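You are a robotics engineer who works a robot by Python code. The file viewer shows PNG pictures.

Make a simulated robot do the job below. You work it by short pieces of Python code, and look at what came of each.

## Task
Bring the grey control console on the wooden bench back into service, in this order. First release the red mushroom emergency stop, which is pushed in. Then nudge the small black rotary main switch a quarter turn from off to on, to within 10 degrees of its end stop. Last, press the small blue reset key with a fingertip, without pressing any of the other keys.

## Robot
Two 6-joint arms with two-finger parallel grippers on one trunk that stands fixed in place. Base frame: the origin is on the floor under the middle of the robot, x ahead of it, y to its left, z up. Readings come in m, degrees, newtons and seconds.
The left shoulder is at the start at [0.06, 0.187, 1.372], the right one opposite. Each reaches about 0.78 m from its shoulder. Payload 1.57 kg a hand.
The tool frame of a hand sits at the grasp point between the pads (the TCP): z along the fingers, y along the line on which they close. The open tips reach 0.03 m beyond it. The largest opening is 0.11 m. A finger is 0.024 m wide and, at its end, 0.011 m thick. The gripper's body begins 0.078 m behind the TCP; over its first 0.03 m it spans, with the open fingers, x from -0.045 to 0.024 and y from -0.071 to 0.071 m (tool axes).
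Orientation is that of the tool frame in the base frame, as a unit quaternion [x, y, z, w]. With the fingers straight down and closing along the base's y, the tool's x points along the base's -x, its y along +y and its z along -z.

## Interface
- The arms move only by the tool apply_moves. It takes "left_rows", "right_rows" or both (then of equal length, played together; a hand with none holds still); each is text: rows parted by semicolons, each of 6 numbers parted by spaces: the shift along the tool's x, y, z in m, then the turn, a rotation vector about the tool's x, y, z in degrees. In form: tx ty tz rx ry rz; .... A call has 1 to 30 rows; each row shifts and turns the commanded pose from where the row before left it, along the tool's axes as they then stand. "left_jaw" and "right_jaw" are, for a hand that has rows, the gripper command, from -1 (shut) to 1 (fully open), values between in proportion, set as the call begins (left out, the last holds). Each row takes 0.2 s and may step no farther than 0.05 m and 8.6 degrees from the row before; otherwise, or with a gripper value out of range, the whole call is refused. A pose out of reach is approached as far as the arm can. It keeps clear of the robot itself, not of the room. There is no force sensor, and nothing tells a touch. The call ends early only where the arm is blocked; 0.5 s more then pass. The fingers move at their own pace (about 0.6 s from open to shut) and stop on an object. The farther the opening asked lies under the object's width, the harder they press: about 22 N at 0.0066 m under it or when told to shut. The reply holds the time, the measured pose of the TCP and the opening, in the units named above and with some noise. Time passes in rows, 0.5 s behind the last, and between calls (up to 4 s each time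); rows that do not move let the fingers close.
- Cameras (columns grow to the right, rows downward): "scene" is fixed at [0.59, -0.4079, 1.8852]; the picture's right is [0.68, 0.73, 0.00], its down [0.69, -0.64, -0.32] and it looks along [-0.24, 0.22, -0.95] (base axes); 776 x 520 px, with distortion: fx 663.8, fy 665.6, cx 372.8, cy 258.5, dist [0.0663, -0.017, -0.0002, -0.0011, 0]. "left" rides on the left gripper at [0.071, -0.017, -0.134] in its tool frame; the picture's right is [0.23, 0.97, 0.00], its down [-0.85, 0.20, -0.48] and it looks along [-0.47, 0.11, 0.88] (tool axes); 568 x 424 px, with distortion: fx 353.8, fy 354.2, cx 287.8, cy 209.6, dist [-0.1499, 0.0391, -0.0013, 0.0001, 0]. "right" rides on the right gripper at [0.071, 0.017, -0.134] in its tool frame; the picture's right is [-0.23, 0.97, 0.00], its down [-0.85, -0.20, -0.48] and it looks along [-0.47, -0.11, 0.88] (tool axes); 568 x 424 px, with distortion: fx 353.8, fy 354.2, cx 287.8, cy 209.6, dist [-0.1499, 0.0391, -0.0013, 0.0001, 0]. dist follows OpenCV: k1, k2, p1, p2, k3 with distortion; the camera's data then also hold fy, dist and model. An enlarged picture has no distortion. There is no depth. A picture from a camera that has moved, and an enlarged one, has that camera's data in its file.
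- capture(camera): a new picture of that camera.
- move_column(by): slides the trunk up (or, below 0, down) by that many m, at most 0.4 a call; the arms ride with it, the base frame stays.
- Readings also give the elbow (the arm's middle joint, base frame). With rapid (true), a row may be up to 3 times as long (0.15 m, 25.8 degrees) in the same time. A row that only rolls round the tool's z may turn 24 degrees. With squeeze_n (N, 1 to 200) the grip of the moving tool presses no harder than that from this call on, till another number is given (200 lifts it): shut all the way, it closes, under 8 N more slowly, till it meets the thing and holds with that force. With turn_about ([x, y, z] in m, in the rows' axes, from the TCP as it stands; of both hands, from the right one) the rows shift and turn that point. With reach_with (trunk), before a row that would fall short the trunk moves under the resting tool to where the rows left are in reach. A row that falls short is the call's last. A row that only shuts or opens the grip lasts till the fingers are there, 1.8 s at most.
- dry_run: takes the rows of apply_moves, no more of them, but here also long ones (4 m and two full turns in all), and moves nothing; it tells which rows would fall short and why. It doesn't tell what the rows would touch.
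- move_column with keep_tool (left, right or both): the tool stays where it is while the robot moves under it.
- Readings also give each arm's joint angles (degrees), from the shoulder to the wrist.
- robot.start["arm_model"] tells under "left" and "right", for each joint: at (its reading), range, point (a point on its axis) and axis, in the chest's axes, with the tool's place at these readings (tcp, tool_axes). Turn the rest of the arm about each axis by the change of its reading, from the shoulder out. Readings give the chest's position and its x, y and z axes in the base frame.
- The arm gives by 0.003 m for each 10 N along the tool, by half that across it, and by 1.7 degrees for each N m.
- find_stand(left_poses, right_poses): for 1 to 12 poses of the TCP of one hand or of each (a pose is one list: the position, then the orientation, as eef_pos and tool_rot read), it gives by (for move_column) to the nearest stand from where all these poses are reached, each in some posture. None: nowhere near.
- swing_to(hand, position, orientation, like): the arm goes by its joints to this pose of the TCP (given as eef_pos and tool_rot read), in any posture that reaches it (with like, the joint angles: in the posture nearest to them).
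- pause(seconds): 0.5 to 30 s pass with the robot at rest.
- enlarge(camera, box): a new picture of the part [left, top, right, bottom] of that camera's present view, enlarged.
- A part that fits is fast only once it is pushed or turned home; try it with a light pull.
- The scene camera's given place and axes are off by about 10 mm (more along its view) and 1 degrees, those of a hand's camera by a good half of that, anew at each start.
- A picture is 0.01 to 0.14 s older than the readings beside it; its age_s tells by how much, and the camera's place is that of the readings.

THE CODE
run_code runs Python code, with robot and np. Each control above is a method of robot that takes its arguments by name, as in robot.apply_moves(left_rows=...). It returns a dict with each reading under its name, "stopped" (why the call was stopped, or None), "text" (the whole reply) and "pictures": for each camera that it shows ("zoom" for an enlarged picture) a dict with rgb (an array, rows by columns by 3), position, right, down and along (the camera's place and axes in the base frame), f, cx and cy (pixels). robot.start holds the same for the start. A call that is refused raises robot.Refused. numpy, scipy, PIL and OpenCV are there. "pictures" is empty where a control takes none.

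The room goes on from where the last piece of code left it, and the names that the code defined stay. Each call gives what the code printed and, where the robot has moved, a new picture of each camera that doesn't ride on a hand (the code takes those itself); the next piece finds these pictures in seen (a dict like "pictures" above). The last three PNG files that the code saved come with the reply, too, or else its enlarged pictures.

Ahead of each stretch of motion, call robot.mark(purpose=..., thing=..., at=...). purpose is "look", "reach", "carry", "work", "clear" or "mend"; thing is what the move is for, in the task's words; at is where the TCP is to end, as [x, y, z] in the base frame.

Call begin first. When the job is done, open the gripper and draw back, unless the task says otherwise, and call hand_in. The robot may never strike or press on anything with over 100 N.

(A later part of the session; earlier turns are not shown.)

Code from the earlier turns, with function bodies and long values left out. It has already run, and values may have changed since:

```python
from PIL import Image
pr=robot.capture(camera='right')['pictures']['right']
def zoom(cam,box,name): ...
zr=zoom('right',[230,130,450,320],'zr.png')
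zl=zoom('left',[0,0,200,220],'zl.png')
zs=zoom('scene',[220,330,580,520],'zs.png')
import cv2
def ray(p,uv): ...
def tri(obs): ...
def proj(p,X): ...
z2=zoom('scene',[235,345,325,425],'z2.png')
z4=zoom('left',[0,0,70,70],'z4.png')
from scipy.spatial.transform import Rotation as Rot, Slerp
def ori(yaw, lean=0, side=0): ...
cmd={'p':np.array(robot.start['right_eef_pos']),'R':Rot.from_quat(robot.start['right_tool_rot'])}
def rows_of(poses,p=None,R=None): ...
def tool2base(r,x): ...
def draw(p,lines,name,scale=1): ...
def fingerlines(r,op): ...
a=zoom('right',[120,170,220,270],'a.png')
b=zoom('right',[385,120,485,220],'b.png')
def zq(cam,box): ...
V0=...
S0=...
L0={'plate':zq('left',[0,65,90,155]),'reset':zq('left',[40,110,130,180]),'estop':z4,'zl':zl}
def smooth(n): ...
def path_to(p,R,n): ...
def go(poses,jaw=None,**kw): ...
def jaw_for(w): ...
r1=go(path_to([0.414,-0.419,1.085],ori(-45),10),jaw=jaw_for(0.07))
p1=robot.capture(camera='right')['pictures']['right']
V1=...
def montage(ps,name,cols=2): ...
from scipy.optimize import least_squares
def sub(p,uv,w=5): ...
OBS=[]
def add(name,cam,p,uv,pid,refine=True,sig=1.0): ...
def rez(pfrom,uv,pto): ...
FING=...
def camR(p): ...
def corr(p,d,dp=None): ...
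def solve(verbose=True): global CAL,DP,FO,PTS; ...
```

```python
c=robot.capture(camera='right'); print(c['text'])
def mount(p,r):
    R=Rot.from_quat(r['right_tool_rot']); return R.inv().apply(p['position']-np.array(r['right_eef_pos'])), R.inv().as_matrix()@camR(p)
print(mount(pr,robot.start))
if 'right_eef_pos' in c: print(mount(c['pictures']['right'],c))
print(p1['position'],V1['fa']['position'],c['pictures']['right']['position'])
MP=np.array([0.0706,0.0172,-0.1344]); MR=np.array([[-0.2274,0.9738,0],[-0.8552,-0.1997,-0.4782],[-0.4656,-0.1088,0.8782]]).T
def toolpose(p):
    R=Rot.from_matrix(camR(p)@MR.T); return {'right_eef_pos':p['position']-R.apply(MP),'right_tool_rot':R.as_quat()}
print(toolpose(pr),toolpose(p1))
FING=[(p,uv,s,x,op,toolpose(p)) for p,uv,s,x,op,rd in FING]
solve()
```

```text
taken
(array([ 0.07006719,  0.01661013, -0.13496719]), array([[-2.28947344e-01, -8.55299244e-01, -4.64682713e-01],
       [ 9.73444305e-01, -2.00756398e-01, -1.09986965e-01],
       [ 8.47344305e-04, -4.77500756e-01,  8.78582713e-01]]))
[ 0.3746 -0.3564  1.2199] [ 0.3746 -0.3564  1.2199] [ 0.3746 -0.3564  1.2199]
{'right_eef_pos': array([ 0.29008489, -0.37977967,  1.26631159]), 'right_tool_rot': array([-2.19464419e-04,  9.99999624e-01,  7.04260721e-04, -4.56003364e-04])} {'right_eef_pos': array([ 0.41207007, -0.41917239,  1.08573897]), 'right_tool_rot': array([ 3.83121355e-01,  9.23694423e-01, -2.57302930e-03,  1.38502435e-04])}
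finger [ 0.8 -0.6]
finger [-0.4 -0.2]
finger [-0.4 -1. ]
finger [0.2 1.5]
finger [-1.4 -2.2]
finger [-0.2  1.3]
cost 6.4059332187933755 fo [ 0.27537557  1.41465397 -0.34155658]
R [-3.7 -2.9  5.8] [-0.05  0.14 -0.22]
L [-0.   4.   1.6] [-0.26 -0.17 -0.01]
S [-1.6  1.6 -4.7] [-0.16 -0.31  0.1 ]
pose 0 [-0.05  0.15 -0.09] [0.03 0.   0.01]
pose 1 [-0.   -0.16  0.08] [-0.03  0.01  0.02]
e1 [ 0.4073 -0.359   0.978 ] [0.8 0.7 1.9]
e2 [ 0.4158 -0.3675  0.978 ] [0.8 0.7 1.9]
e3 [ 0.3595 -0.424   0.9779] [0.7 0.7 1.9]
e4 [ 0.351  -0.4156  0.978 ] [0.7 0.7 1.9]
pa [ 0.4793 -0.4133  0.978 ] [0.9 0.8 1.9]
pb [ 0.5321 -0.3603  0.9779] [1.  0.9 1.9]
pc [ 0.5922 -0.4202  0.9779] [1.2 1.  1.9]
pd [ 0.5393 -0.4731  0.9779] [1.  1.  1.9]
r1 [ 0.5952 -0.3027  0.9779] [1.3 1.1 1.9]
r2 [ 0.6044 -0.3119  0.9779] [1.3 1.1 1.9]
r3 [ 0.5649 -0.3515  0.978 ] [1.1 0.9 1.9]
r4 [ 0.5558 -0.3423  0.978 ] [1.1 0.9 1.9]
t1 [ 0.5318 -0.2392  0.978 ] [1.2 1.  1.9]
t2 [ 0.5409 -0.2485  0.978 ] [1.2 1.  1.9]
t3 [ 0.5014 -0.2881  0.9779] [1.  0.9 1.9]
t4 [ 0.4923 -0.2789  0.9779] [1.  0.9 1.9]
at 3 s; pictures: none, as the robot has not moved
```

```python
r=robot.pause(seconds=0.5); print(r['right_eef_pos'],r['right_tool_rot'],r['chest position'],r['right_joint angles'])
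c=robot.capture(camera='right')['pictures']['right']; print(toolpose(c),mount(c,r))
def C(p,cam,pid=None): return corr(p,CAL[cam],DP.get(pid))
def onz(p,uv,z):
    o,d=ray(p,uv); return o+d*(z-o[2])/d[2]
def outline(p,mask):
    cs,_=cv2.findContours(mask.astype(np.uint8),cv2.RETR_EXTERNAL,cv2.CHAIN_APPROX_NONE)
    return cs
def fitcircle(P):
    A=np.c_[2*P[:,:2],np.ones(len(P))]; s=np.linalg.lstsq(A,(P[:,:2]**2).sum(1),rcond=None)[0]
    return s[:2],np.sqrt(s[2]+s[:2]@s[:2])
ZP=0.978
def circ(c,r,z,n=48): 
    t=np.linspace(0,2*np.pi,n); return np.c_[c[0]+r*np.cos(t),c[1]+r*np.sin(t),np.full(n,z)]
# yellow disc from scene, red top from hand-picked points
views=[C(V1['estop'],'R',1),C(V0['estop'],'R',0),C(S0['estop'],'S'),C(L0['estop'],'L')]
def fit3(obs,x0):
    def f(x):
        return [np.hypot(*(onz(p,uv,x[2])[:2]-x[:2]))-x[3] for p,uvs in obs for uv in uvs]
    s=least_squares(f,x0,x_scale=0.001); return s.x.round(4),(np.std(s.fun)*1000).round(2)
print('yellow',fit3([(views[0],[(157,265),(292,133),(430,262)]),(views[1],[(112,262),(228,159),(347,262)]),(views[2],[(232,312),(408,135),(568,305),(392,474)]),(views[3],[(268,215),(185,310),(55,3)])],[0.415,-0.42,0.978,0.035]))
print('top',fit3([(views[0],[(224,325),(296,257),(367,323),(296,391)]),(views[1],[(169,325),(228,276),(286,325),(226,376)]),(views[2],[(295,282),(378,198),(454,275),(371,359)]),(views[3],[(81,190),(42,232)])],[0.415,-0.42,1.01,0.015]))
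print('rim',fit3([(views[0],[(204,313),(295,226),(386,310)]),(views[1],[(153,315),(228,249),(301,315)]),(views[2],[(275,287),(384,178),(482,278),(372,388)]),(views[3],[(122,195),(70,254)])],[0.415,-0.42,1.0,0.02]))
kv=[C(V1['reset'],'R',1),C(V0['keys'],'R',0),C(L0['reset'],'L'),C(S0['reset'],'S')]
montage([S0['reset'],S0['plate']],'m.png')
```

```text
[0.4147, -0.4196, 1.0855] [0.383, 0.924, -0.003, -0.002] [0.0022, -0.0029, 1.3716] [33.0, 53.2, 0.0, 91.7, -0.5, 35.0, 12.4]
{'right_eef_pos': array([ 0.41198685, -0.41920295,  1.0854833 ]), 'right_tool_rot': array([ 3.83041437e-01,  9.23727763e-01, -2.49017943e-03, -2.74611128e-04])} (array([ 0.07316895,  0.01527831, -0.1342093 ]), array([[-0.22770482, -0.85382345, -0.46804267],
       [ 0.97373326, -0.20103665, -0.10691535],
       [-0.0028051 , -0.4801837 ,  0.87722496]]))
yellow (array([ 0.4159, -0.4238,  0.9781,  0.0349]), np.float64(0.1))
top (array([ 0.4159, -0.4237,  1.0149,  0.0159]), np.float64(0.15))
rim (array([ 0.4159, -0.4239,  1.0085,  0.0208]), np.float64(0.09))
at 4 s; pictures: scene, m.png
```

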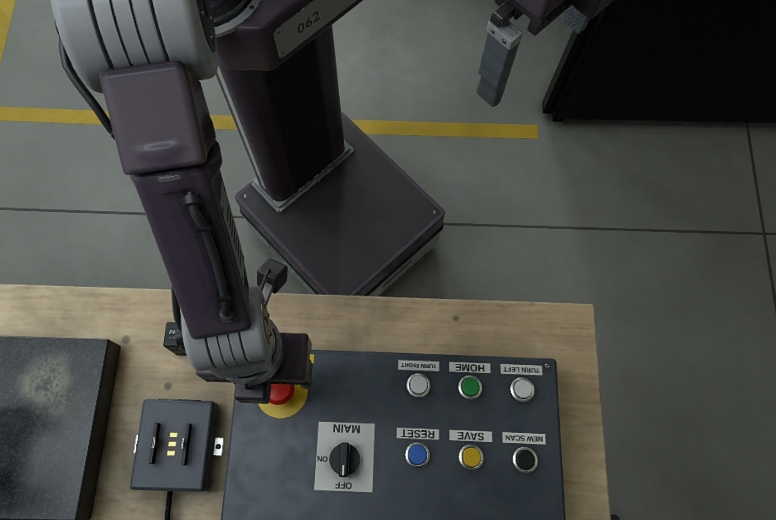

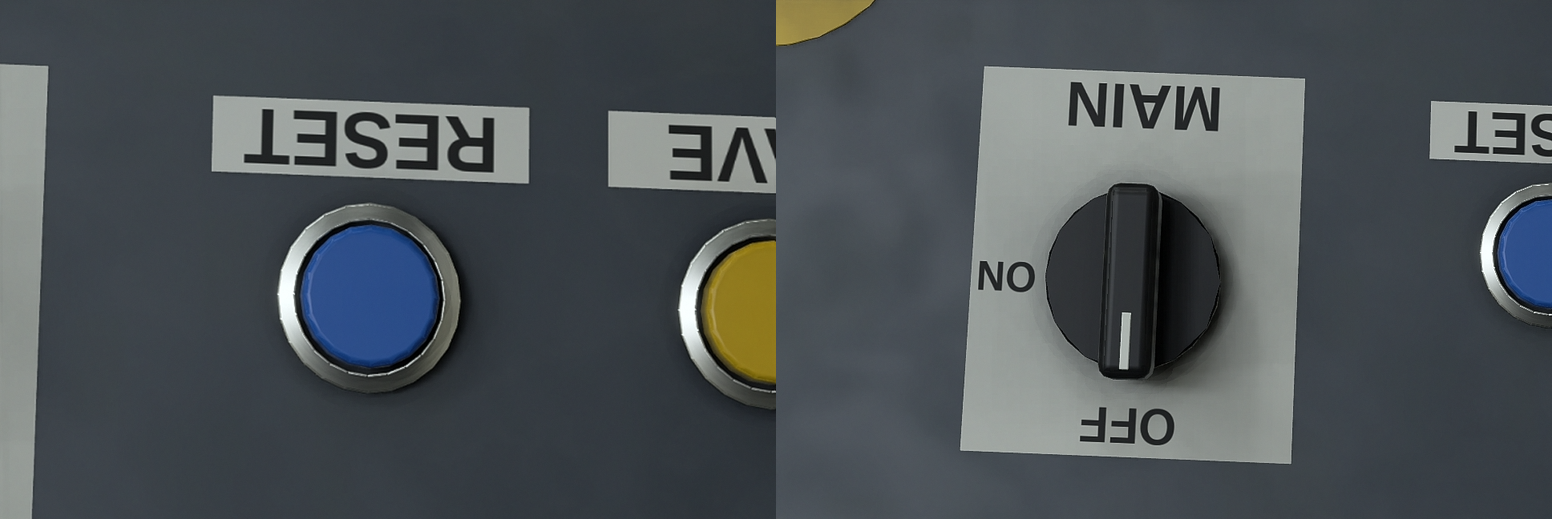

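```python
ES=np.array([0.4159,-0.4238])
off=cmd['p']-toolpose(c)['right_eef_pos']; print(off)
tgt=np.array([*ES,1.020])+off
robot.mark(purpose='reach',thing='red mushroom emergency stop',at=[float(v) for v in tgt])
r2=go(path_to(tgt,ori(-45),6),jaw=jaw_for(0.06))
p2=robot.capture(camera='right')['pictures']['right']; print(toolpose(p2))
V2={'full':p2,'estop':zq('right',[190,60,400,240])}
q=C(V2['estop'],'R'); 
draw(q,[circ(ES,0.0208,1.0085),circ(ES,0.0159,1.0149),circ(ES,0.0349,ZP)]+fingerlines(toolpose(p2),r2['right_opening']),'d.png',2)
Image.fromarray(p2['rgb']).resize((1136,848),Image.LANCZOS).save('r2.png')
```

```text
[ 0.00201315  0.00020295 -0.0004833 ]
stopped None t 5.2 pos [0.4171, -0.4246, 1.02] err mm [-0.8 -1.   0.5] rot err [-0.08  0.41  0.08] open 0.0602 j [33.3, 64.4, 0.0, 85.6, -0.5, 30.1, 12.2] chest [0.0023, -0.0029, 1.3716]
{'right_eef_pos': array([ 0.41543245, -0.42359417,  1.02002258]), 'right_tool_rot': array([ 0.38220313,  0.92407429, -0.00183982, -0.00202165])}
at 5 s; pictures: scene, d.png, r2.png
```

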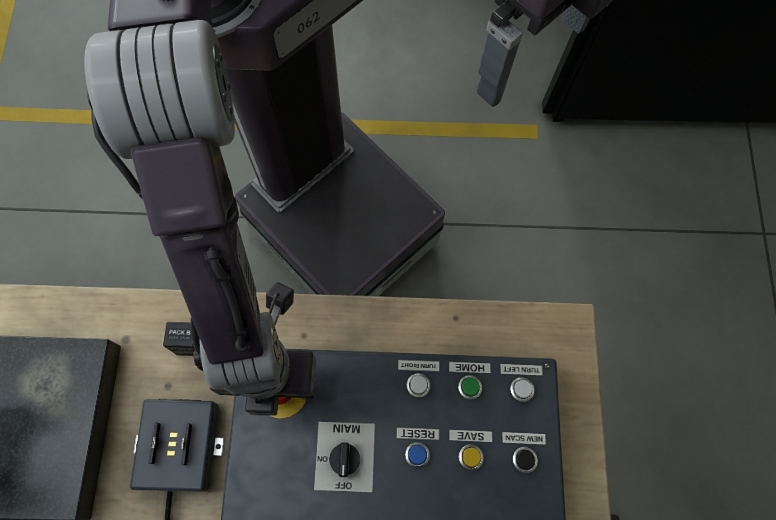

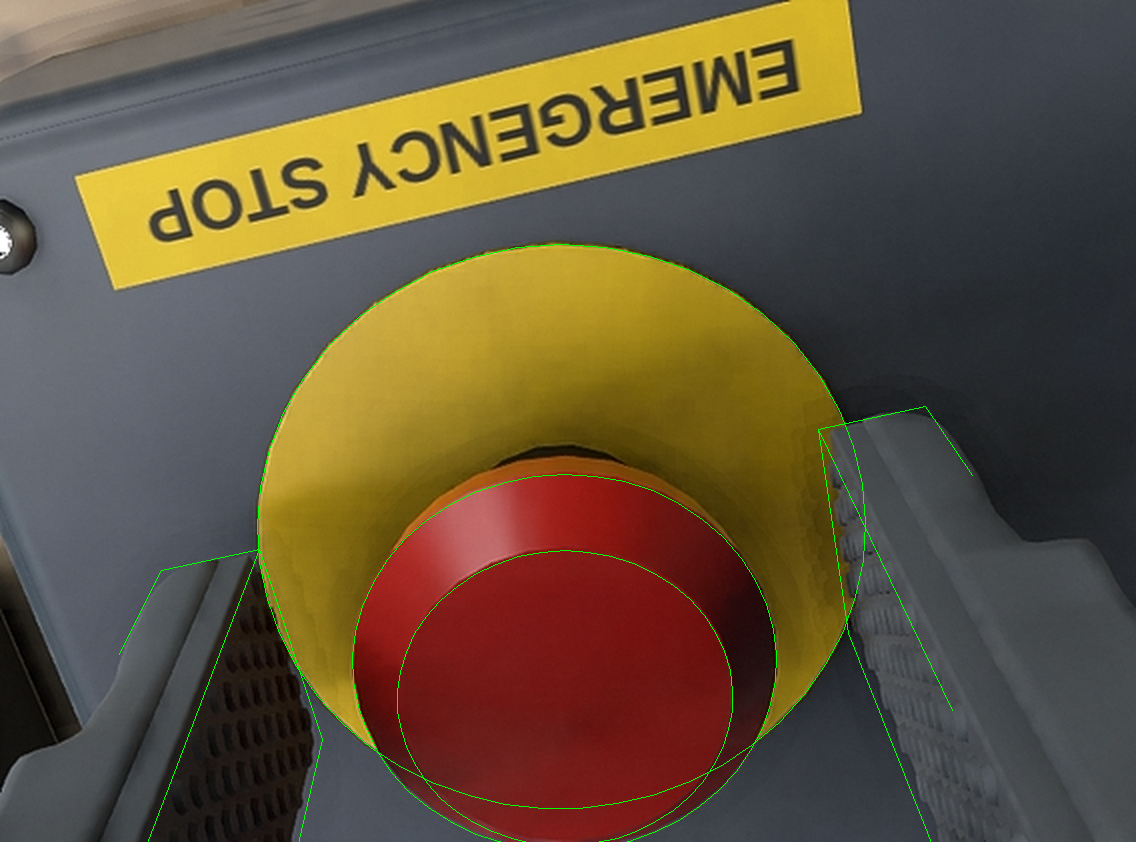

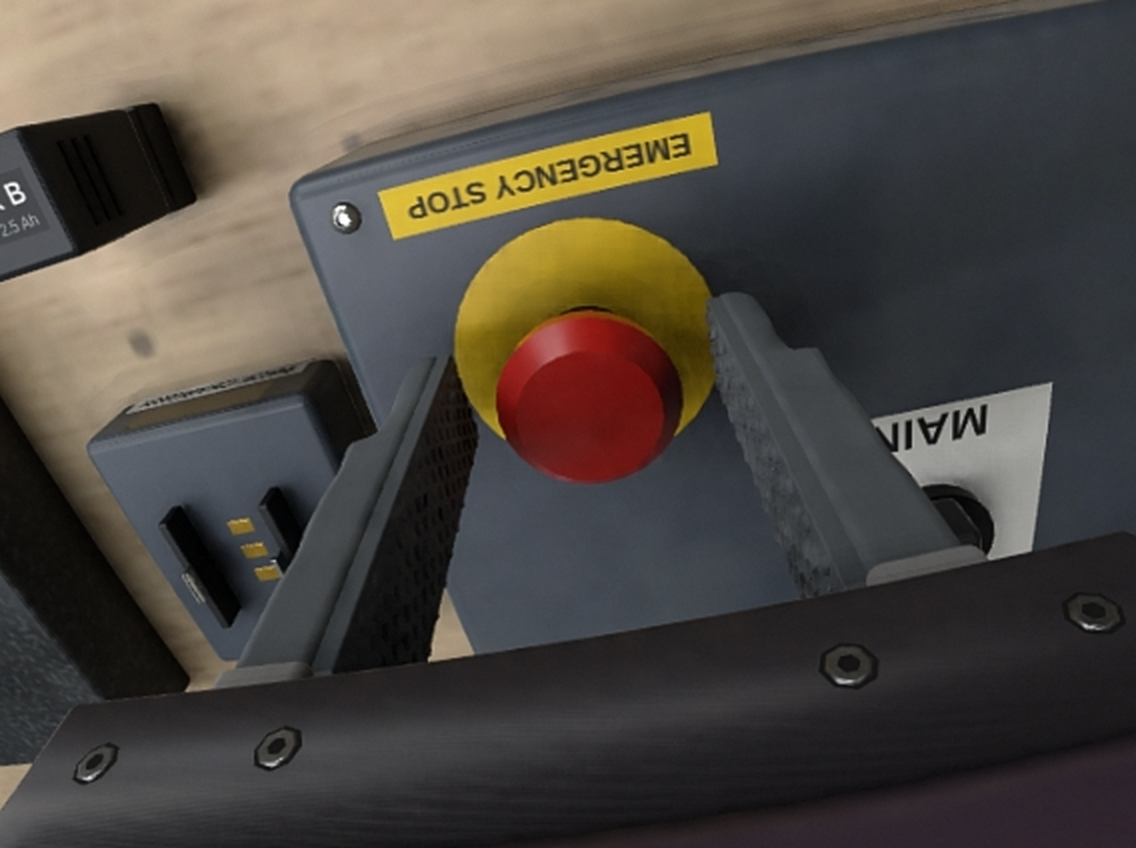

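```python
robot.mark(purpose='work',thing='red mushroom emergency stop',at=[float(v) for v in cmd['p']+[0,0,0.010]])
r3=go([(cmd['p'].copy(),cmd['R'])],jaw=-1)
def look_es(r):
    z=zq('right',[190,90,400,270]); q=C(z,'R'); tp=toolpose(z); print(tp)
    draw(q,[circ(ES,0.0208,1.0085),circ(ES,0.0159,1.0149),circ(ES,0.0349,ZP)],'d.png',2); return q
q3=look_es(r3)
r4=go(path_to(cmd['p']+[0,0,0.010],cmd['R'],4))
q4=look_es(r4)
```

```text
stopped None t 5.9 pos [0.4173, -0.4243, 1.0209] err mm [-0.6 -0.7  1.4] rot err [-0.47  0.07  0.08] open 0.0411 j [33.3, 64.0, 0.0, 86.3, -0.7, 29.4, 12.3] chest [0.0026, -0.0031, 1.3716]
{'right_eef_pos': array([ 0.41606784, -0.42477295,  1.02040739]), 'right_tool_rot': array([ 0.38325281,  0.92363671, -0.00340662,  0.00095054])}
stopped None t 7.2 pos [0.4167, -0.4242, 1.0293] err mm [-1.2 -0.6 -0.2] rot err [-0.36  0.03  0.08] open 0.0411 j [33.3, 62.4, 0.0, 87.3, -0.6, 29.9, 12.3] chest [0.0017, -0.0029, 1.3725]
{'right_eef_pos': array([ 0.41556617, -0.42352234,  1.02899233]), 'right_tool_rot': array([ 0.38230274,  0.92403144, -0.00305577,  0.00108604])}
at 7 s; pictures: scene, d.png
```

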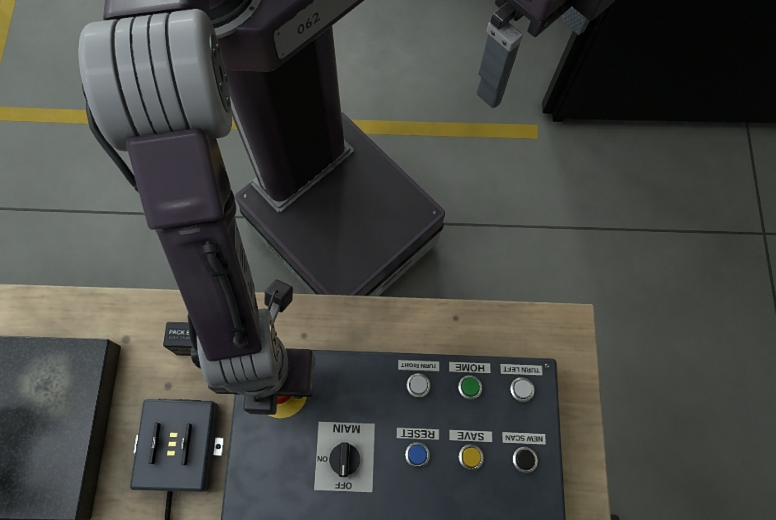

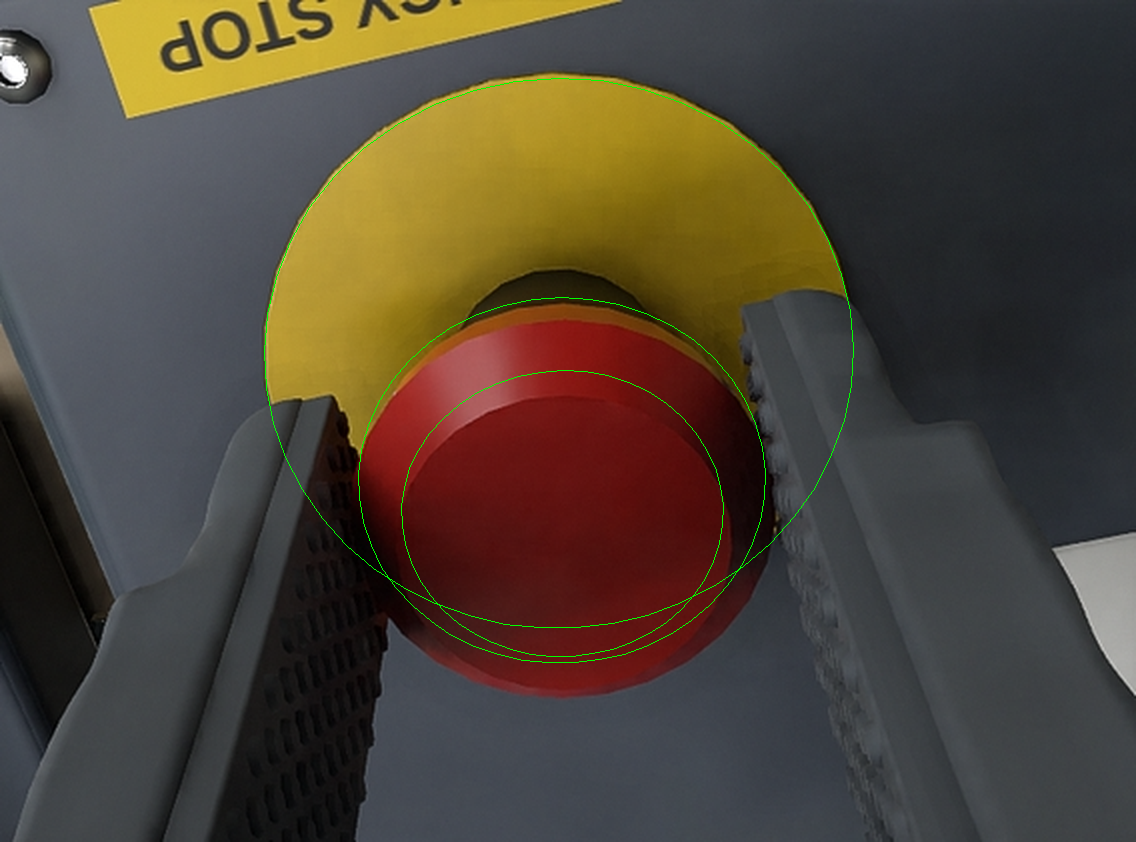

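```python
montage([q3,q4],'m.png')
def edges(q):
    im=q['rgb'].astype(int); red=(im[...,0]>1.8*im[...,1]+10)&(im[...,0]>45)
    yel=(im[...,0]>90)&(im[...,1]>70)&(im[...,2]<0.6*im[...,1])
    col=slice(276,288)
    return np.where(red[:,col].mean(1)>0.5)[0][[0,-1]],np.where(yel[:,col].mean(1)>0.5)[0][[0,-1]]
print(edges(q3),edges(q4))
for dz in [0,0.004,0.006,0.008,0.010]:
    for q in (q3,q4):
        P=np.array([proj(q,X) for X in circ(ES,0.0208,1.0085+dz,200)]); T=np.array([proj(q,X) for X in circ(ES,0.0159,1.0149+dz,200)]); Y=np.array([proj(q,X) for X in circ(ES,0.0349,ZP,200)])
        print(dz,P[:,1].min().round(1),P[:,1].max().round(1),T[:,1].min().round(1),T[:,1].max().round(1),Y[:,1].min().round(1),end=' | ')
    print()
```

```text
(array([154, 348]), array([  0, 135])) (array([154, 347]), array([  0, 129]))
0 157.6 348.2 196.3 345.5 41.3 | 0 148.6 331.4 185.0 328.0 38.8 | 
0.004 165.5 359.2 205.3 357.0 41.3 | 0.004 155.9 341.5 193.3 338.6 38.8 | 
0.006 169.6 364.9 210.0 363.0 41.3 | 0.006 159.6 346.7 197.6 344.0 38.8 | 
0.008 173.7 370.7 214.8 369.0 41.3 | 0.008 163.4 352.0 201.9 349.6 38.8 | 
0.01 178.0 376.6 219.7 375.3 41.3 | 0.01 167.4 357.5 206.4 355.3 38.8 |
at 7 s; pictures: m.png
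```

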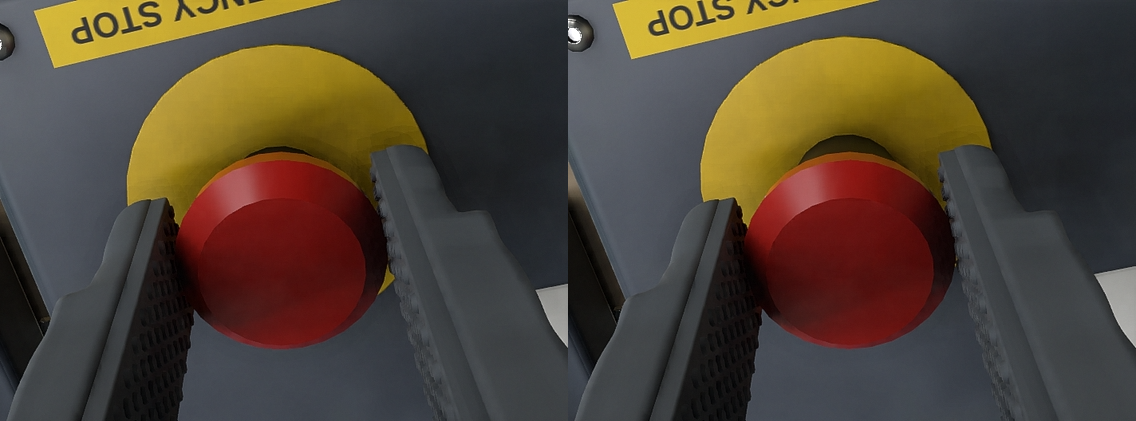

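```python
robot.mark(purpose='work',thing='red mushroom emergency stop',at=[float(v) for v in cmd['p']+[0,0,0.003]])
r5=go(path_to(cmd['p']+[0,0,0.003],cmd['R'],2))
q5=look_es(r5); montage([q4,q5],'m.png'); print(edges(q4),edges(q5))
```

```text
stopped None t 7.8 pos [0.4167, -0.4242, 1.0293] err mm [-1.2 -0.6 -3.2] rot err [-0.26 -0.02  0.08] open 0.0411 j [33.3, 62.2, 0.0, 87.5, -0.6, 30.0, 12.2] chest [0.0037, -0.0038, 1.3716]
{'right_eef_pos': array([ 0.4155713 , -0.42346913,  1.02906576]), 'right_tool_rot': array([ 3.82299866e-01,  9.24034036e-01, -2.80616574e-03,  1.95664357e-04])}
(array([154, 347]), array([  0, 129])) (array([154, 348]), array([  0, 153]))
at 8 s; pictures: scene, d.png, m.png
```

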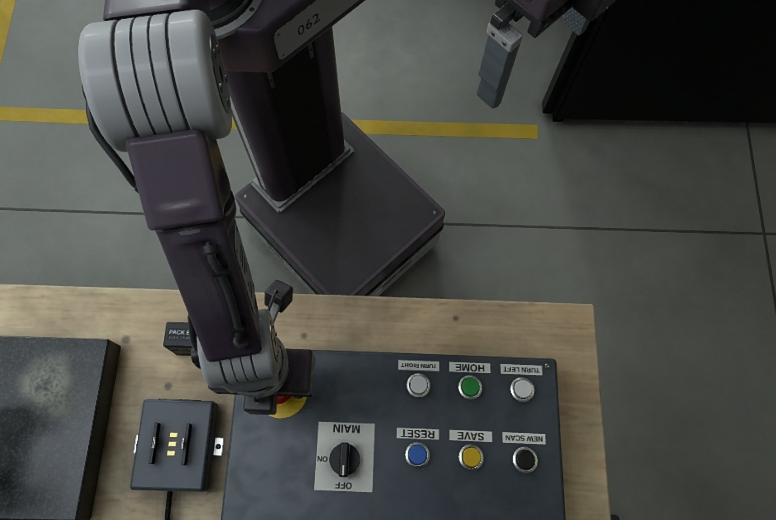

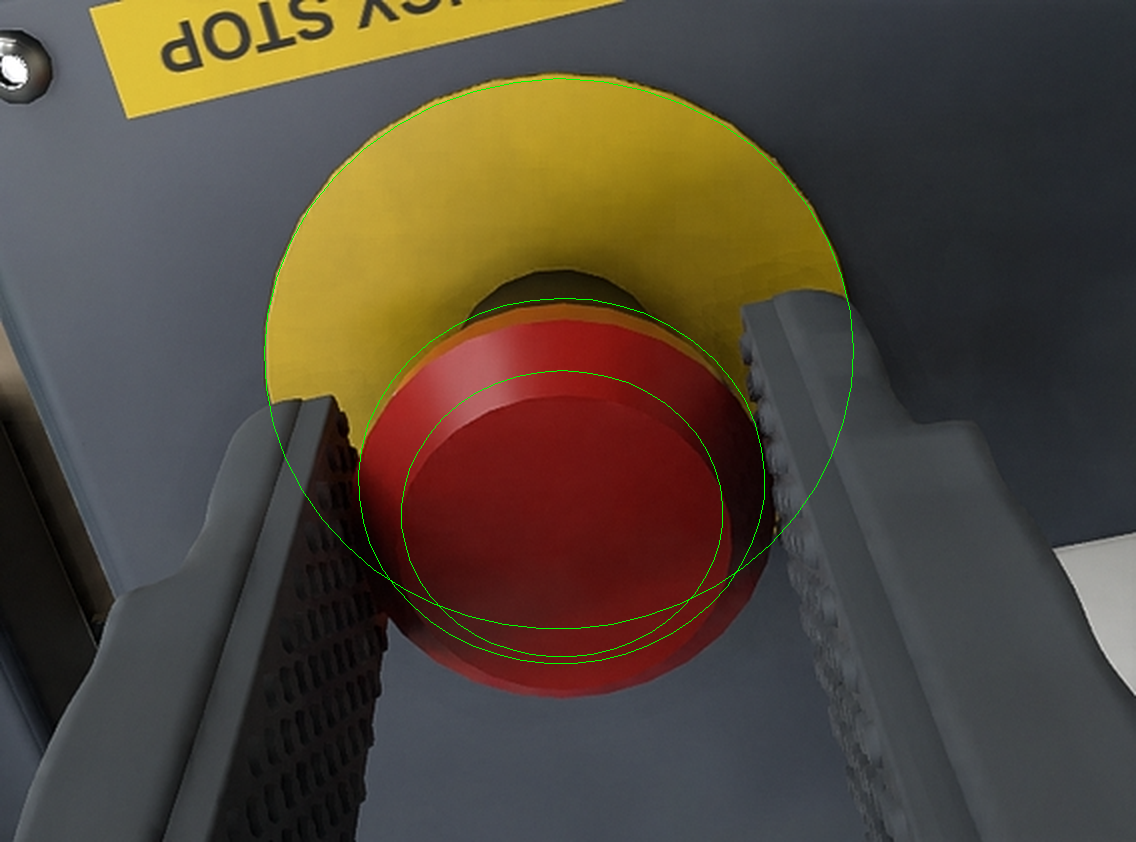

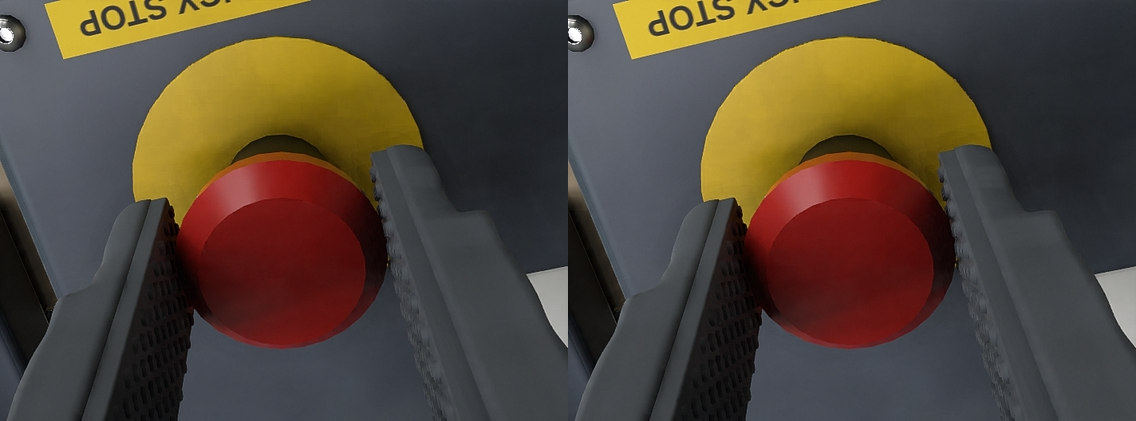

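```python
sp,rp,lp=C(S0['plate'],'S'),C(V0['plate'],'R',0),C(L0['plate'],'L')
print('mark in',tri([(sp,(1127-776,312)),(rp,(812-568,317)),(lp,(679-568,676-421))]))
print('mark out',tri([(sp,(1124-776,369)),(rp,(791-568,345)),(lp,(659-568,694-421))]))
pc=np.mean([PTS[k] for k in ('pa','pb','pc','pd')],0); print('plate centre',pc)
U=PTS['pb']-PTS['pa']+PTS['pc']-PTS['pd']; U[2]=0; U/=np.linalg.norm(U); Vv=np.array([U[1],-U[0],0]); print(U,Vv,np.degrees(np.arctan2(U[1],U[0])))
print('disc',fit3([(sp,[(1046-776,280),(1221-776,280),(1075-776,212),(1070-776,344),(1195-776,343),(1195-776,216)]),(rp,[(756-568,245),(790-568,297),(868-568,296)]),(lp,[(678-568,632-421),(725-568,587-421),(745-568,704-421)])],[0.536,-0.417,0.983,0.02]))
print('key top',fit3([(kv[0],[(326,735-421),(440,643-421),(483,690-421),(385,774-421)]),(kv[1],[(58,768-421),(129,765-421),(92,797-421)]),(kv[2],[(137,708-421),(195,752-421)]),(kv[3],[(301,296),(438,296),(370,224),(369,367)])],[0.598,-0.345,0.987,0.012]))
print('bezel out',fit3([(kv[0],[(276,722-421),(415,602-421),(345,779-421)]),(kv[1],[(48,760-421),(139,758-421),(98,723-421)]),(kv[2],[(178,655-421),(251,720-421)]),(kv[3],[(278,298),(460,298),(370,204),(368,392)])],[0.598,-0.345,0.982,0.016]))
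print('bezel in',fit3([(kv[0],[(299,725-421),(412,623-421)]),(kv[1],[(56,762-421),(98,733-421)]),(kv[2],[(180,667-421),(238,718-421)]),(kv[3],[(296,297),(444,297),(370,220),(369,374)])],[0.598,-0.345,0.982,0.013]))
def box(c,ang,l0,l1,w,z0,z1):
    a=np.array([np.cos(np.radians(ang)),np.sin(np.radians(ang)),0]); b=np.array([-a[1],a[0],0]); c=np.array([c[0],c[1],0])
    cs=[c+a*l+b*s*w/2 for l,s in [(l0,-1),(l1,-1),(l1,1),(l0,1),(l0,-1)]]
    return [[x+[0,0,z] for x in cs] for z in (z0,z1)]+[[x+[0,0,z0],x+[0,0,z1]] for x in cs[:4]]
def drawim(p,lines,scale=2,gamma=0.6):
    g=(255*(p['rgb']/255.)**gamma).astype(np.uint8); q=dict(p); q['rgb']=g; draw(q,lines,'tmp.png',scale); return np.array(Image.open('tmp.png'))
SW=pc[:2]
ln=box(SW,-45,-0.021,0.021,0.012,0.984,1.006)+[circ(SW,0.02,0.984)]
ims=[drawim(p,ln) for p in (sp,rp,lp)]
Image.fromarray(np.hstack([ims[0][250:850,450:1000],ims[1][200:800,250:800],ims[2][150:750,50:600]])).save('m.png')
import os; os.remove('tmp.png')
```

```text
mark in (array([ 0.54430989, -0.42522674,  1.00508556]), [0.2, 0.3, 0.3])
mark out (array([ 0.55275146, -0.43337125,  1.00470218]), [0.2, 0.2, 0.0])
plate centre [ 0.53571464 -0.41673169  0.97790907]
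[0.70656201 0.70765113 0.        ] [ 0.70765113 -0.70656201  0.        ] 45.04412504513045
disc (array([ 0.5386, -0.4194,  0.9842,  0.02  ]), np.float64(0.34))
key top (array([ 0.599 , -0.3462,  0.9863,  0.0118]), np.float64(0.26))
bezel out (array([ 0.5993, -0.3458,  0.9804,  0.0158]), np.float64(0.25))
bezel in (array([ 0.5994, -0.3459,  0.9816,  0.0128]), np.float64(0.14))
at 8 s; pictures: m.png
```

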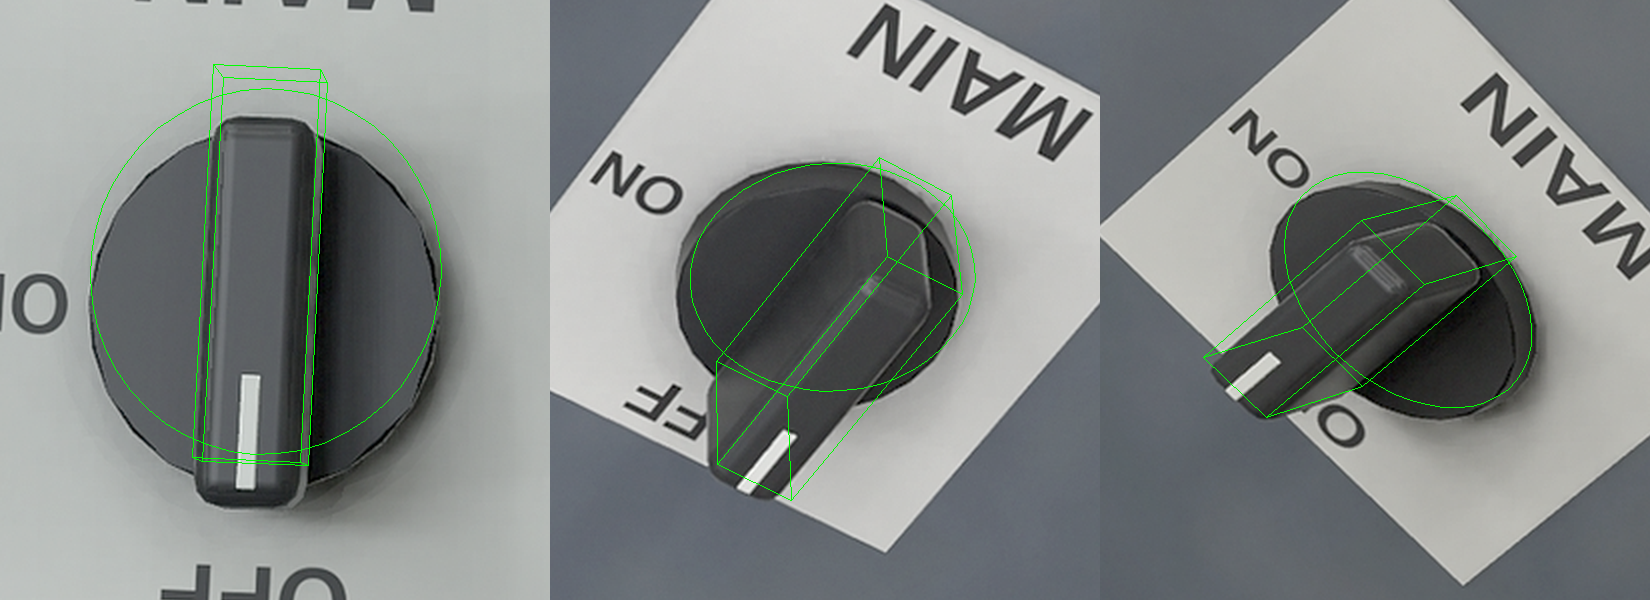

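```python
SW=np.array([0.5386,-0.4194]); KEY=np.array([0.5992,-0.3460])
Rn=ori(-51,15); CORNER=np.array([0.012,-0.011,0.0196])
def nudge_pose(th,a=0.015,b=0.006,z=1.003):
    t=np.radians(th); d=np.cos(t)*Vv-np.sin(t)*U; n=np.sin(t)*Vv+np.cos(t)*U
    return np.array([*SW,z])+a*d+b*n-Rn.apply(CORNER)
Rk=ori(-45,17); EDGE=np.array([0.012,0,0.03])
def key_pose(z): return np.array([*KEY,z])-Rk.apply(EDGE)
print(nudge_pose(0,b=0.013),nudge_pose(90),key_pose(0.98))
up=cmd['p']+[0,0,0.040]
print(robot.dry_run(right_rows=rows_of([(up,cmd['R']),(nudge_pose(0,b=0.013,z=1.04)+off,Rn),(nudge_pose(0,b=0.013)+off,Rn),(nudge_pose(45)+off,Rn),(nudge_pose(90)+off,Rn),(key_pose(1.02)+off,Rk),(key_pose(0.978)+off,Rk)]))['text'])
robot.mark(purpose='clear',thing='red mushroom emergency stop',at=[float(v) for v in up])
r6=go([(cmd['p'].copy(),cmd['R'])]*2+path_to(up,cmd['R'],4),jaw=jaw_for(0.06))
z=zq('right',[190,70,400,250]); q6=C(z,'R'); print(toolpose(z))
draw(q6,[circ(ES,0.0208,1.0165),circ(ES,0.0159,1.0229),circ(ES,0.0349,ZP)],'d.png',2)
```

```text
[ 0.57105075 -0.41894208  1.02503797] [ 0.54489815 -0.43239725  1.02503797] [ 0.60111237 -0.34791237  1.0121976 ]
every row is in reach
stopped None t 9.6 pos [0.4173, -0.4232, 1.0734] err mm [-0.6  0.4  0.9] rot err [-0.11  0.04  0.08] open 0.0604 j [33.1, 55.8, 0.0, 89.3, -0.5, 34.8, 12.2] chest [0.001, -0.0018, 1.3703]
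{'right_eef_pos': array([ 0.41768868, -0.42236287,  1.07437191]), 'right_tool_rot': array([ 3.82771280e-01,  9.23841139e-01, -1.78891371e-03, -7.04514132e-04])}
at 10 s; pictures: scene, d.png
```

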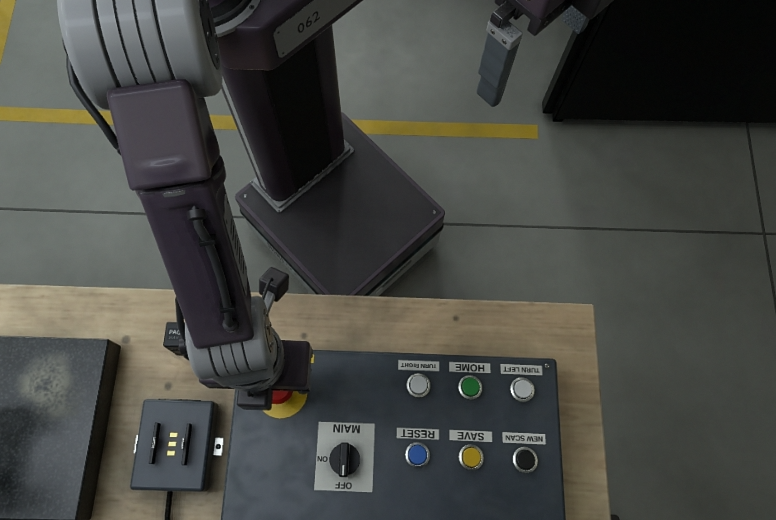

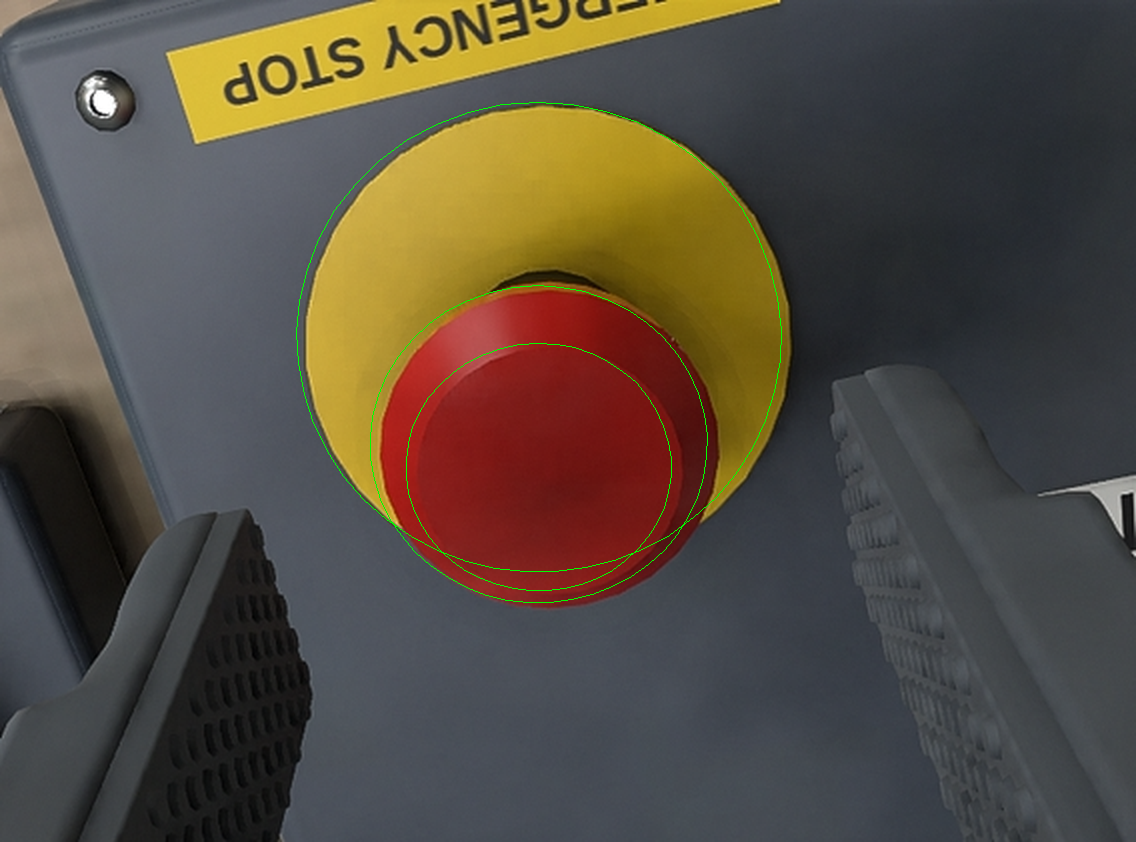

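```python
off=np.array([0.001,0,-0.0005])
end=nudge_pose(0,b=0.0135)+off
p0=cmd['p'].copy(); sl=Slerp([0,1],Rot.concatenate([cmd['R'],Rn]))
def ss(x): x=np.clip(x,0,1); return x*x*(3-2*x)
poses=[]; N=11
for i in range(1,N+1):
    s=ss(i/8.0); h=ss((i-6)/5.0)
    p=p0+(end-p0)*s; p[2]=p0[2]-0.008*s+(end[2]-p0[2]+0.008)*h
    poses.append((p,sl(s)))
for p,R in poses: print((p+R.apply([0.012,0,0.03])-np.array([*SW,0])).round(3)@np.array([U,Vv,[0,0,1]]).T)
robot.mark(purpose='reach',thing='small black rotary main switch',at=[float(v) for v in end])
r7=go(poses,jaw=-1)
p7=robot.capture(camera='right')['pictures']['right']; print(toolpose(p7))
Image.fromarray(p7['rgb']).resize((1136,848),Image.LANCZOS).save('r7.png')
z7=zq('right',[130,70,400,290]); q7=C(z7,'R')
plate=[[PTS[k] for k in ('pa','pb','pc','pd','pa')]]
Image.fromarray(drawim(q7,box(SW,-45,-0.0195,0.0225,0.012,0.984,1.005)+[circ(SW,0.02,0.984)]+plate+fingerlines(toolpose(z7),0.0))).save('d.png'); os.remove('tmp.png')
```

```text
[-0.08336996 -0.08915969  1.042     ]
[-0.07065184 -0.07642197  1.041     ]
[-0.05228123 -0.05802304  1.039     ]
[-0.03179093 -0.03750115  1.037     ]
[-0.01059407 -0.01627162  1.035     ]
[0.00706998 0.00141966 1.034     ]
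[0.02049465 0.01486503 1.029     ]
[0.02473403 0.01911094 1.018     ]
[0.02473403 0.01911094 1.007     ]
[0.02473403 0.01911094 0.997     ]
[0.02473403 0.01911094 0.992     ]
stopped None t 12.1 pos [0.5743, -0.4188, 1.0263] err mm [ 1.9 -0.2  1.8] rot err [ 0.06  0.07 -0.01] open 0.0 j [21.1, 79.5, 0.0, 48.6, -11.8, 39.3, 38.2] chest [0.0023, -0.0023, 1.3713]
{'right_eef_pos': array([ 0.57278144, -0.41938929,  1.02583678]), 'right_tool_rot': array([ 0.42632088,  0.89518496, -0.05584192,  0.1173715 ])}
at 12 s; pictures: scene, r7.png, d.png
```

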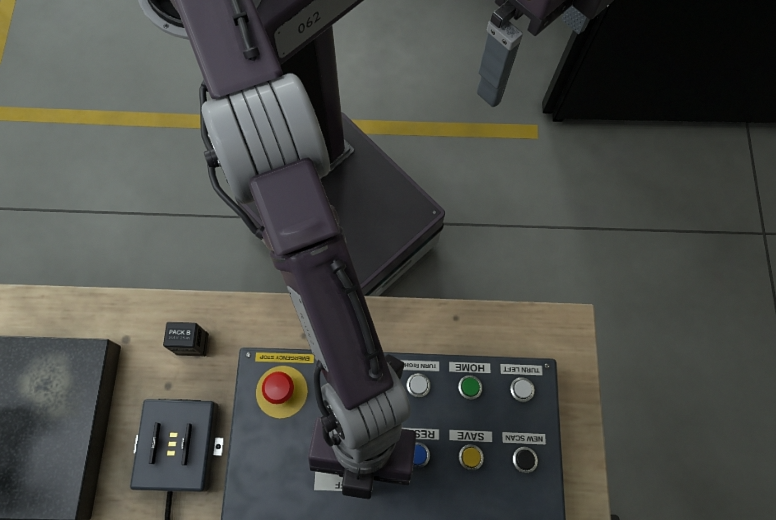

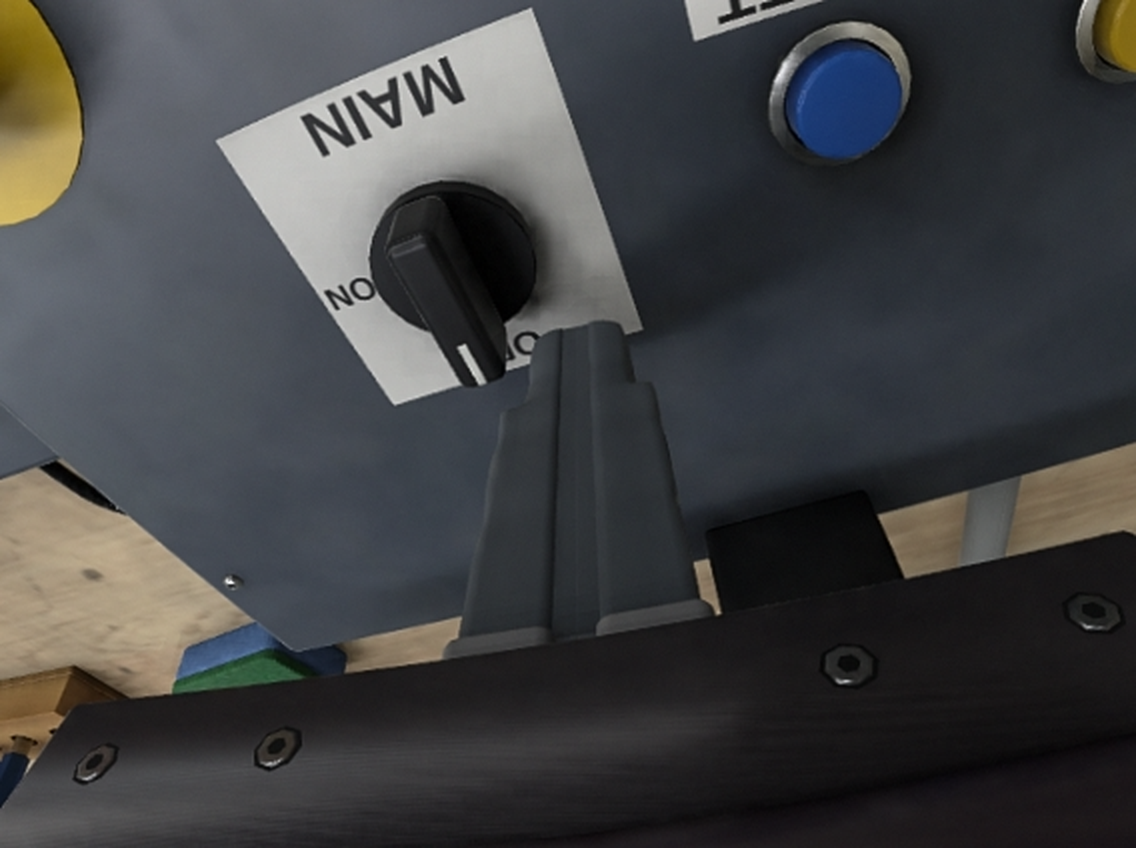

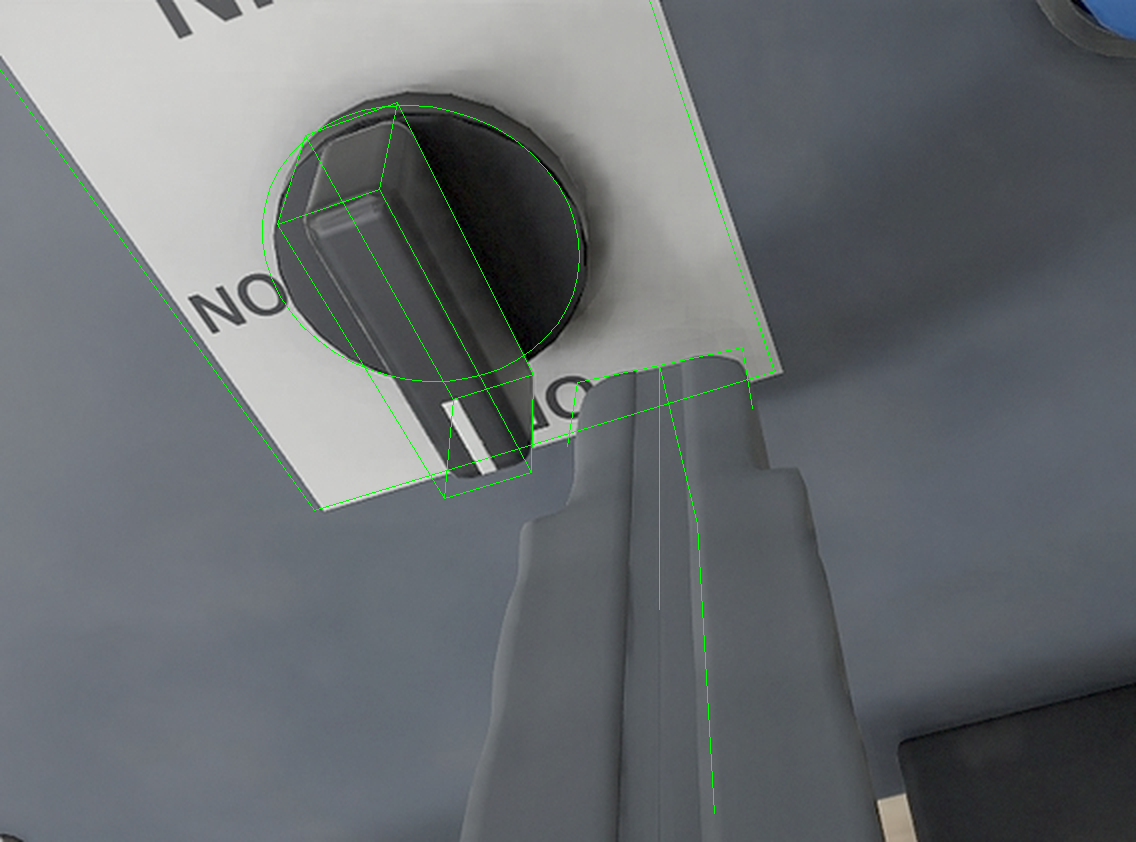

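```python
def locate(z,names,cam='R'):
    q=C(z,cam); obs=[]
    for n in names:
        uv=proj(q,PTS[n]); g=cv2.cvtColor(z['rgb'],cv2.COLOR_RGB2GRAY)
        if not(8<uv[0]<g.shape[1]-8 and 8<uv[1]<g.shape[0]-8): continue
        c=cv2.cornerSubPix(g,np.array([[uv]],np.float32),(8,8),(-1,-1),(3,40,0.01))
        c=cv2.cornerSubPix(g,c,(4,4),(-1,-1),(3,40,0.01))[0,0]; obs.append((n,c)); 
    f=lambda d: np.concatenate([(proj(corr(z,CAL[cam],d),PTS[n])-c)/0.5 for n,c in obs]+[d[:3]/0.0015,d[3:]/np.radians(0.15)])
    s=least_squares(f,np.zeros(6),x_scale=0.001,loss='soft_l1')
    print('locate',[(n,c.round(1)) for n,c in obs],(s.x[:3]*1000).round(2),np.degrees(s.x[3:]).round(2),s.fun[:-6].round(1))
    tp=toolpose(corr(z,np.zeros(6),s.x))
    return corr(z,CAL[cam],s.x),tp,s.x,obs
zA=zq('right',[95,0,400,225])
qA,tpA,dA,obsA=locate(zA,['pa','pb','pc','pd','r3']); print(tpA, 'cmd-true',cmd['p']-tpA['right_eef_pos'])
zB=zq('right',[170,80,330,210]); qB=corr(zB,CAL['R'],dA)
zK=zq('right',[370,0,470,90]); qK=corr(zK,CAL['R'],dA)
ln=box(SW,-45,-0.020,0.021,0.012,0.984,1.005)+[circ(SW,0.02,0.984)]+plate
Image.fromarray(drawim(qB,ln+fingerlines(tpA,0.0))).save('d.png')
Image.fromarray(drawim(qK,[circ(KEY,0.0118,0.9863),circ(KEY,0.0128,0.9816),circ(KEY,0.0158,0.9804)],gamma=1)).save('k.png')
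ims=[drawim(p,ln) for p in (sp,rp,lp)]
Image.fromarray(np.hstack([ims[0][250:850,450:1000],ims[1][200:800,250:800],ims[2][150:750,50:600]])).save('m.png'); os.remove('tmp.png')
```

```text
locate [('pa', array([ 34.6, 140.1], dtype=float32)), ('pb', array([322.6,  23.5], dtype=float32)), ('pc', array([420.4, 315.6], dtype=float32)), ('pd', array([205.8, 380.8], dtype=float32)), ('r3', array([468.7,  55.2], dtype=float32))] [-1.44  0.21  0.36] [-0.07 -0.06 -0.08] [ 0.3 -0.4  0.1  0.  -0.1  0.9 -0.1  0.2 -0.4 -0.3]
{'right_eef_pos': array([ 0.57133802, -0.41938552,  1.02636515]), 'right_tool_rot': array([ 0.42690795,  0.89478794, -0.05620776,  0.11808824])} cmd-true [ 0.00106601  0.00079726 -0.00182717]
at 12 s; pictures: d.png, k.png, m.png
```

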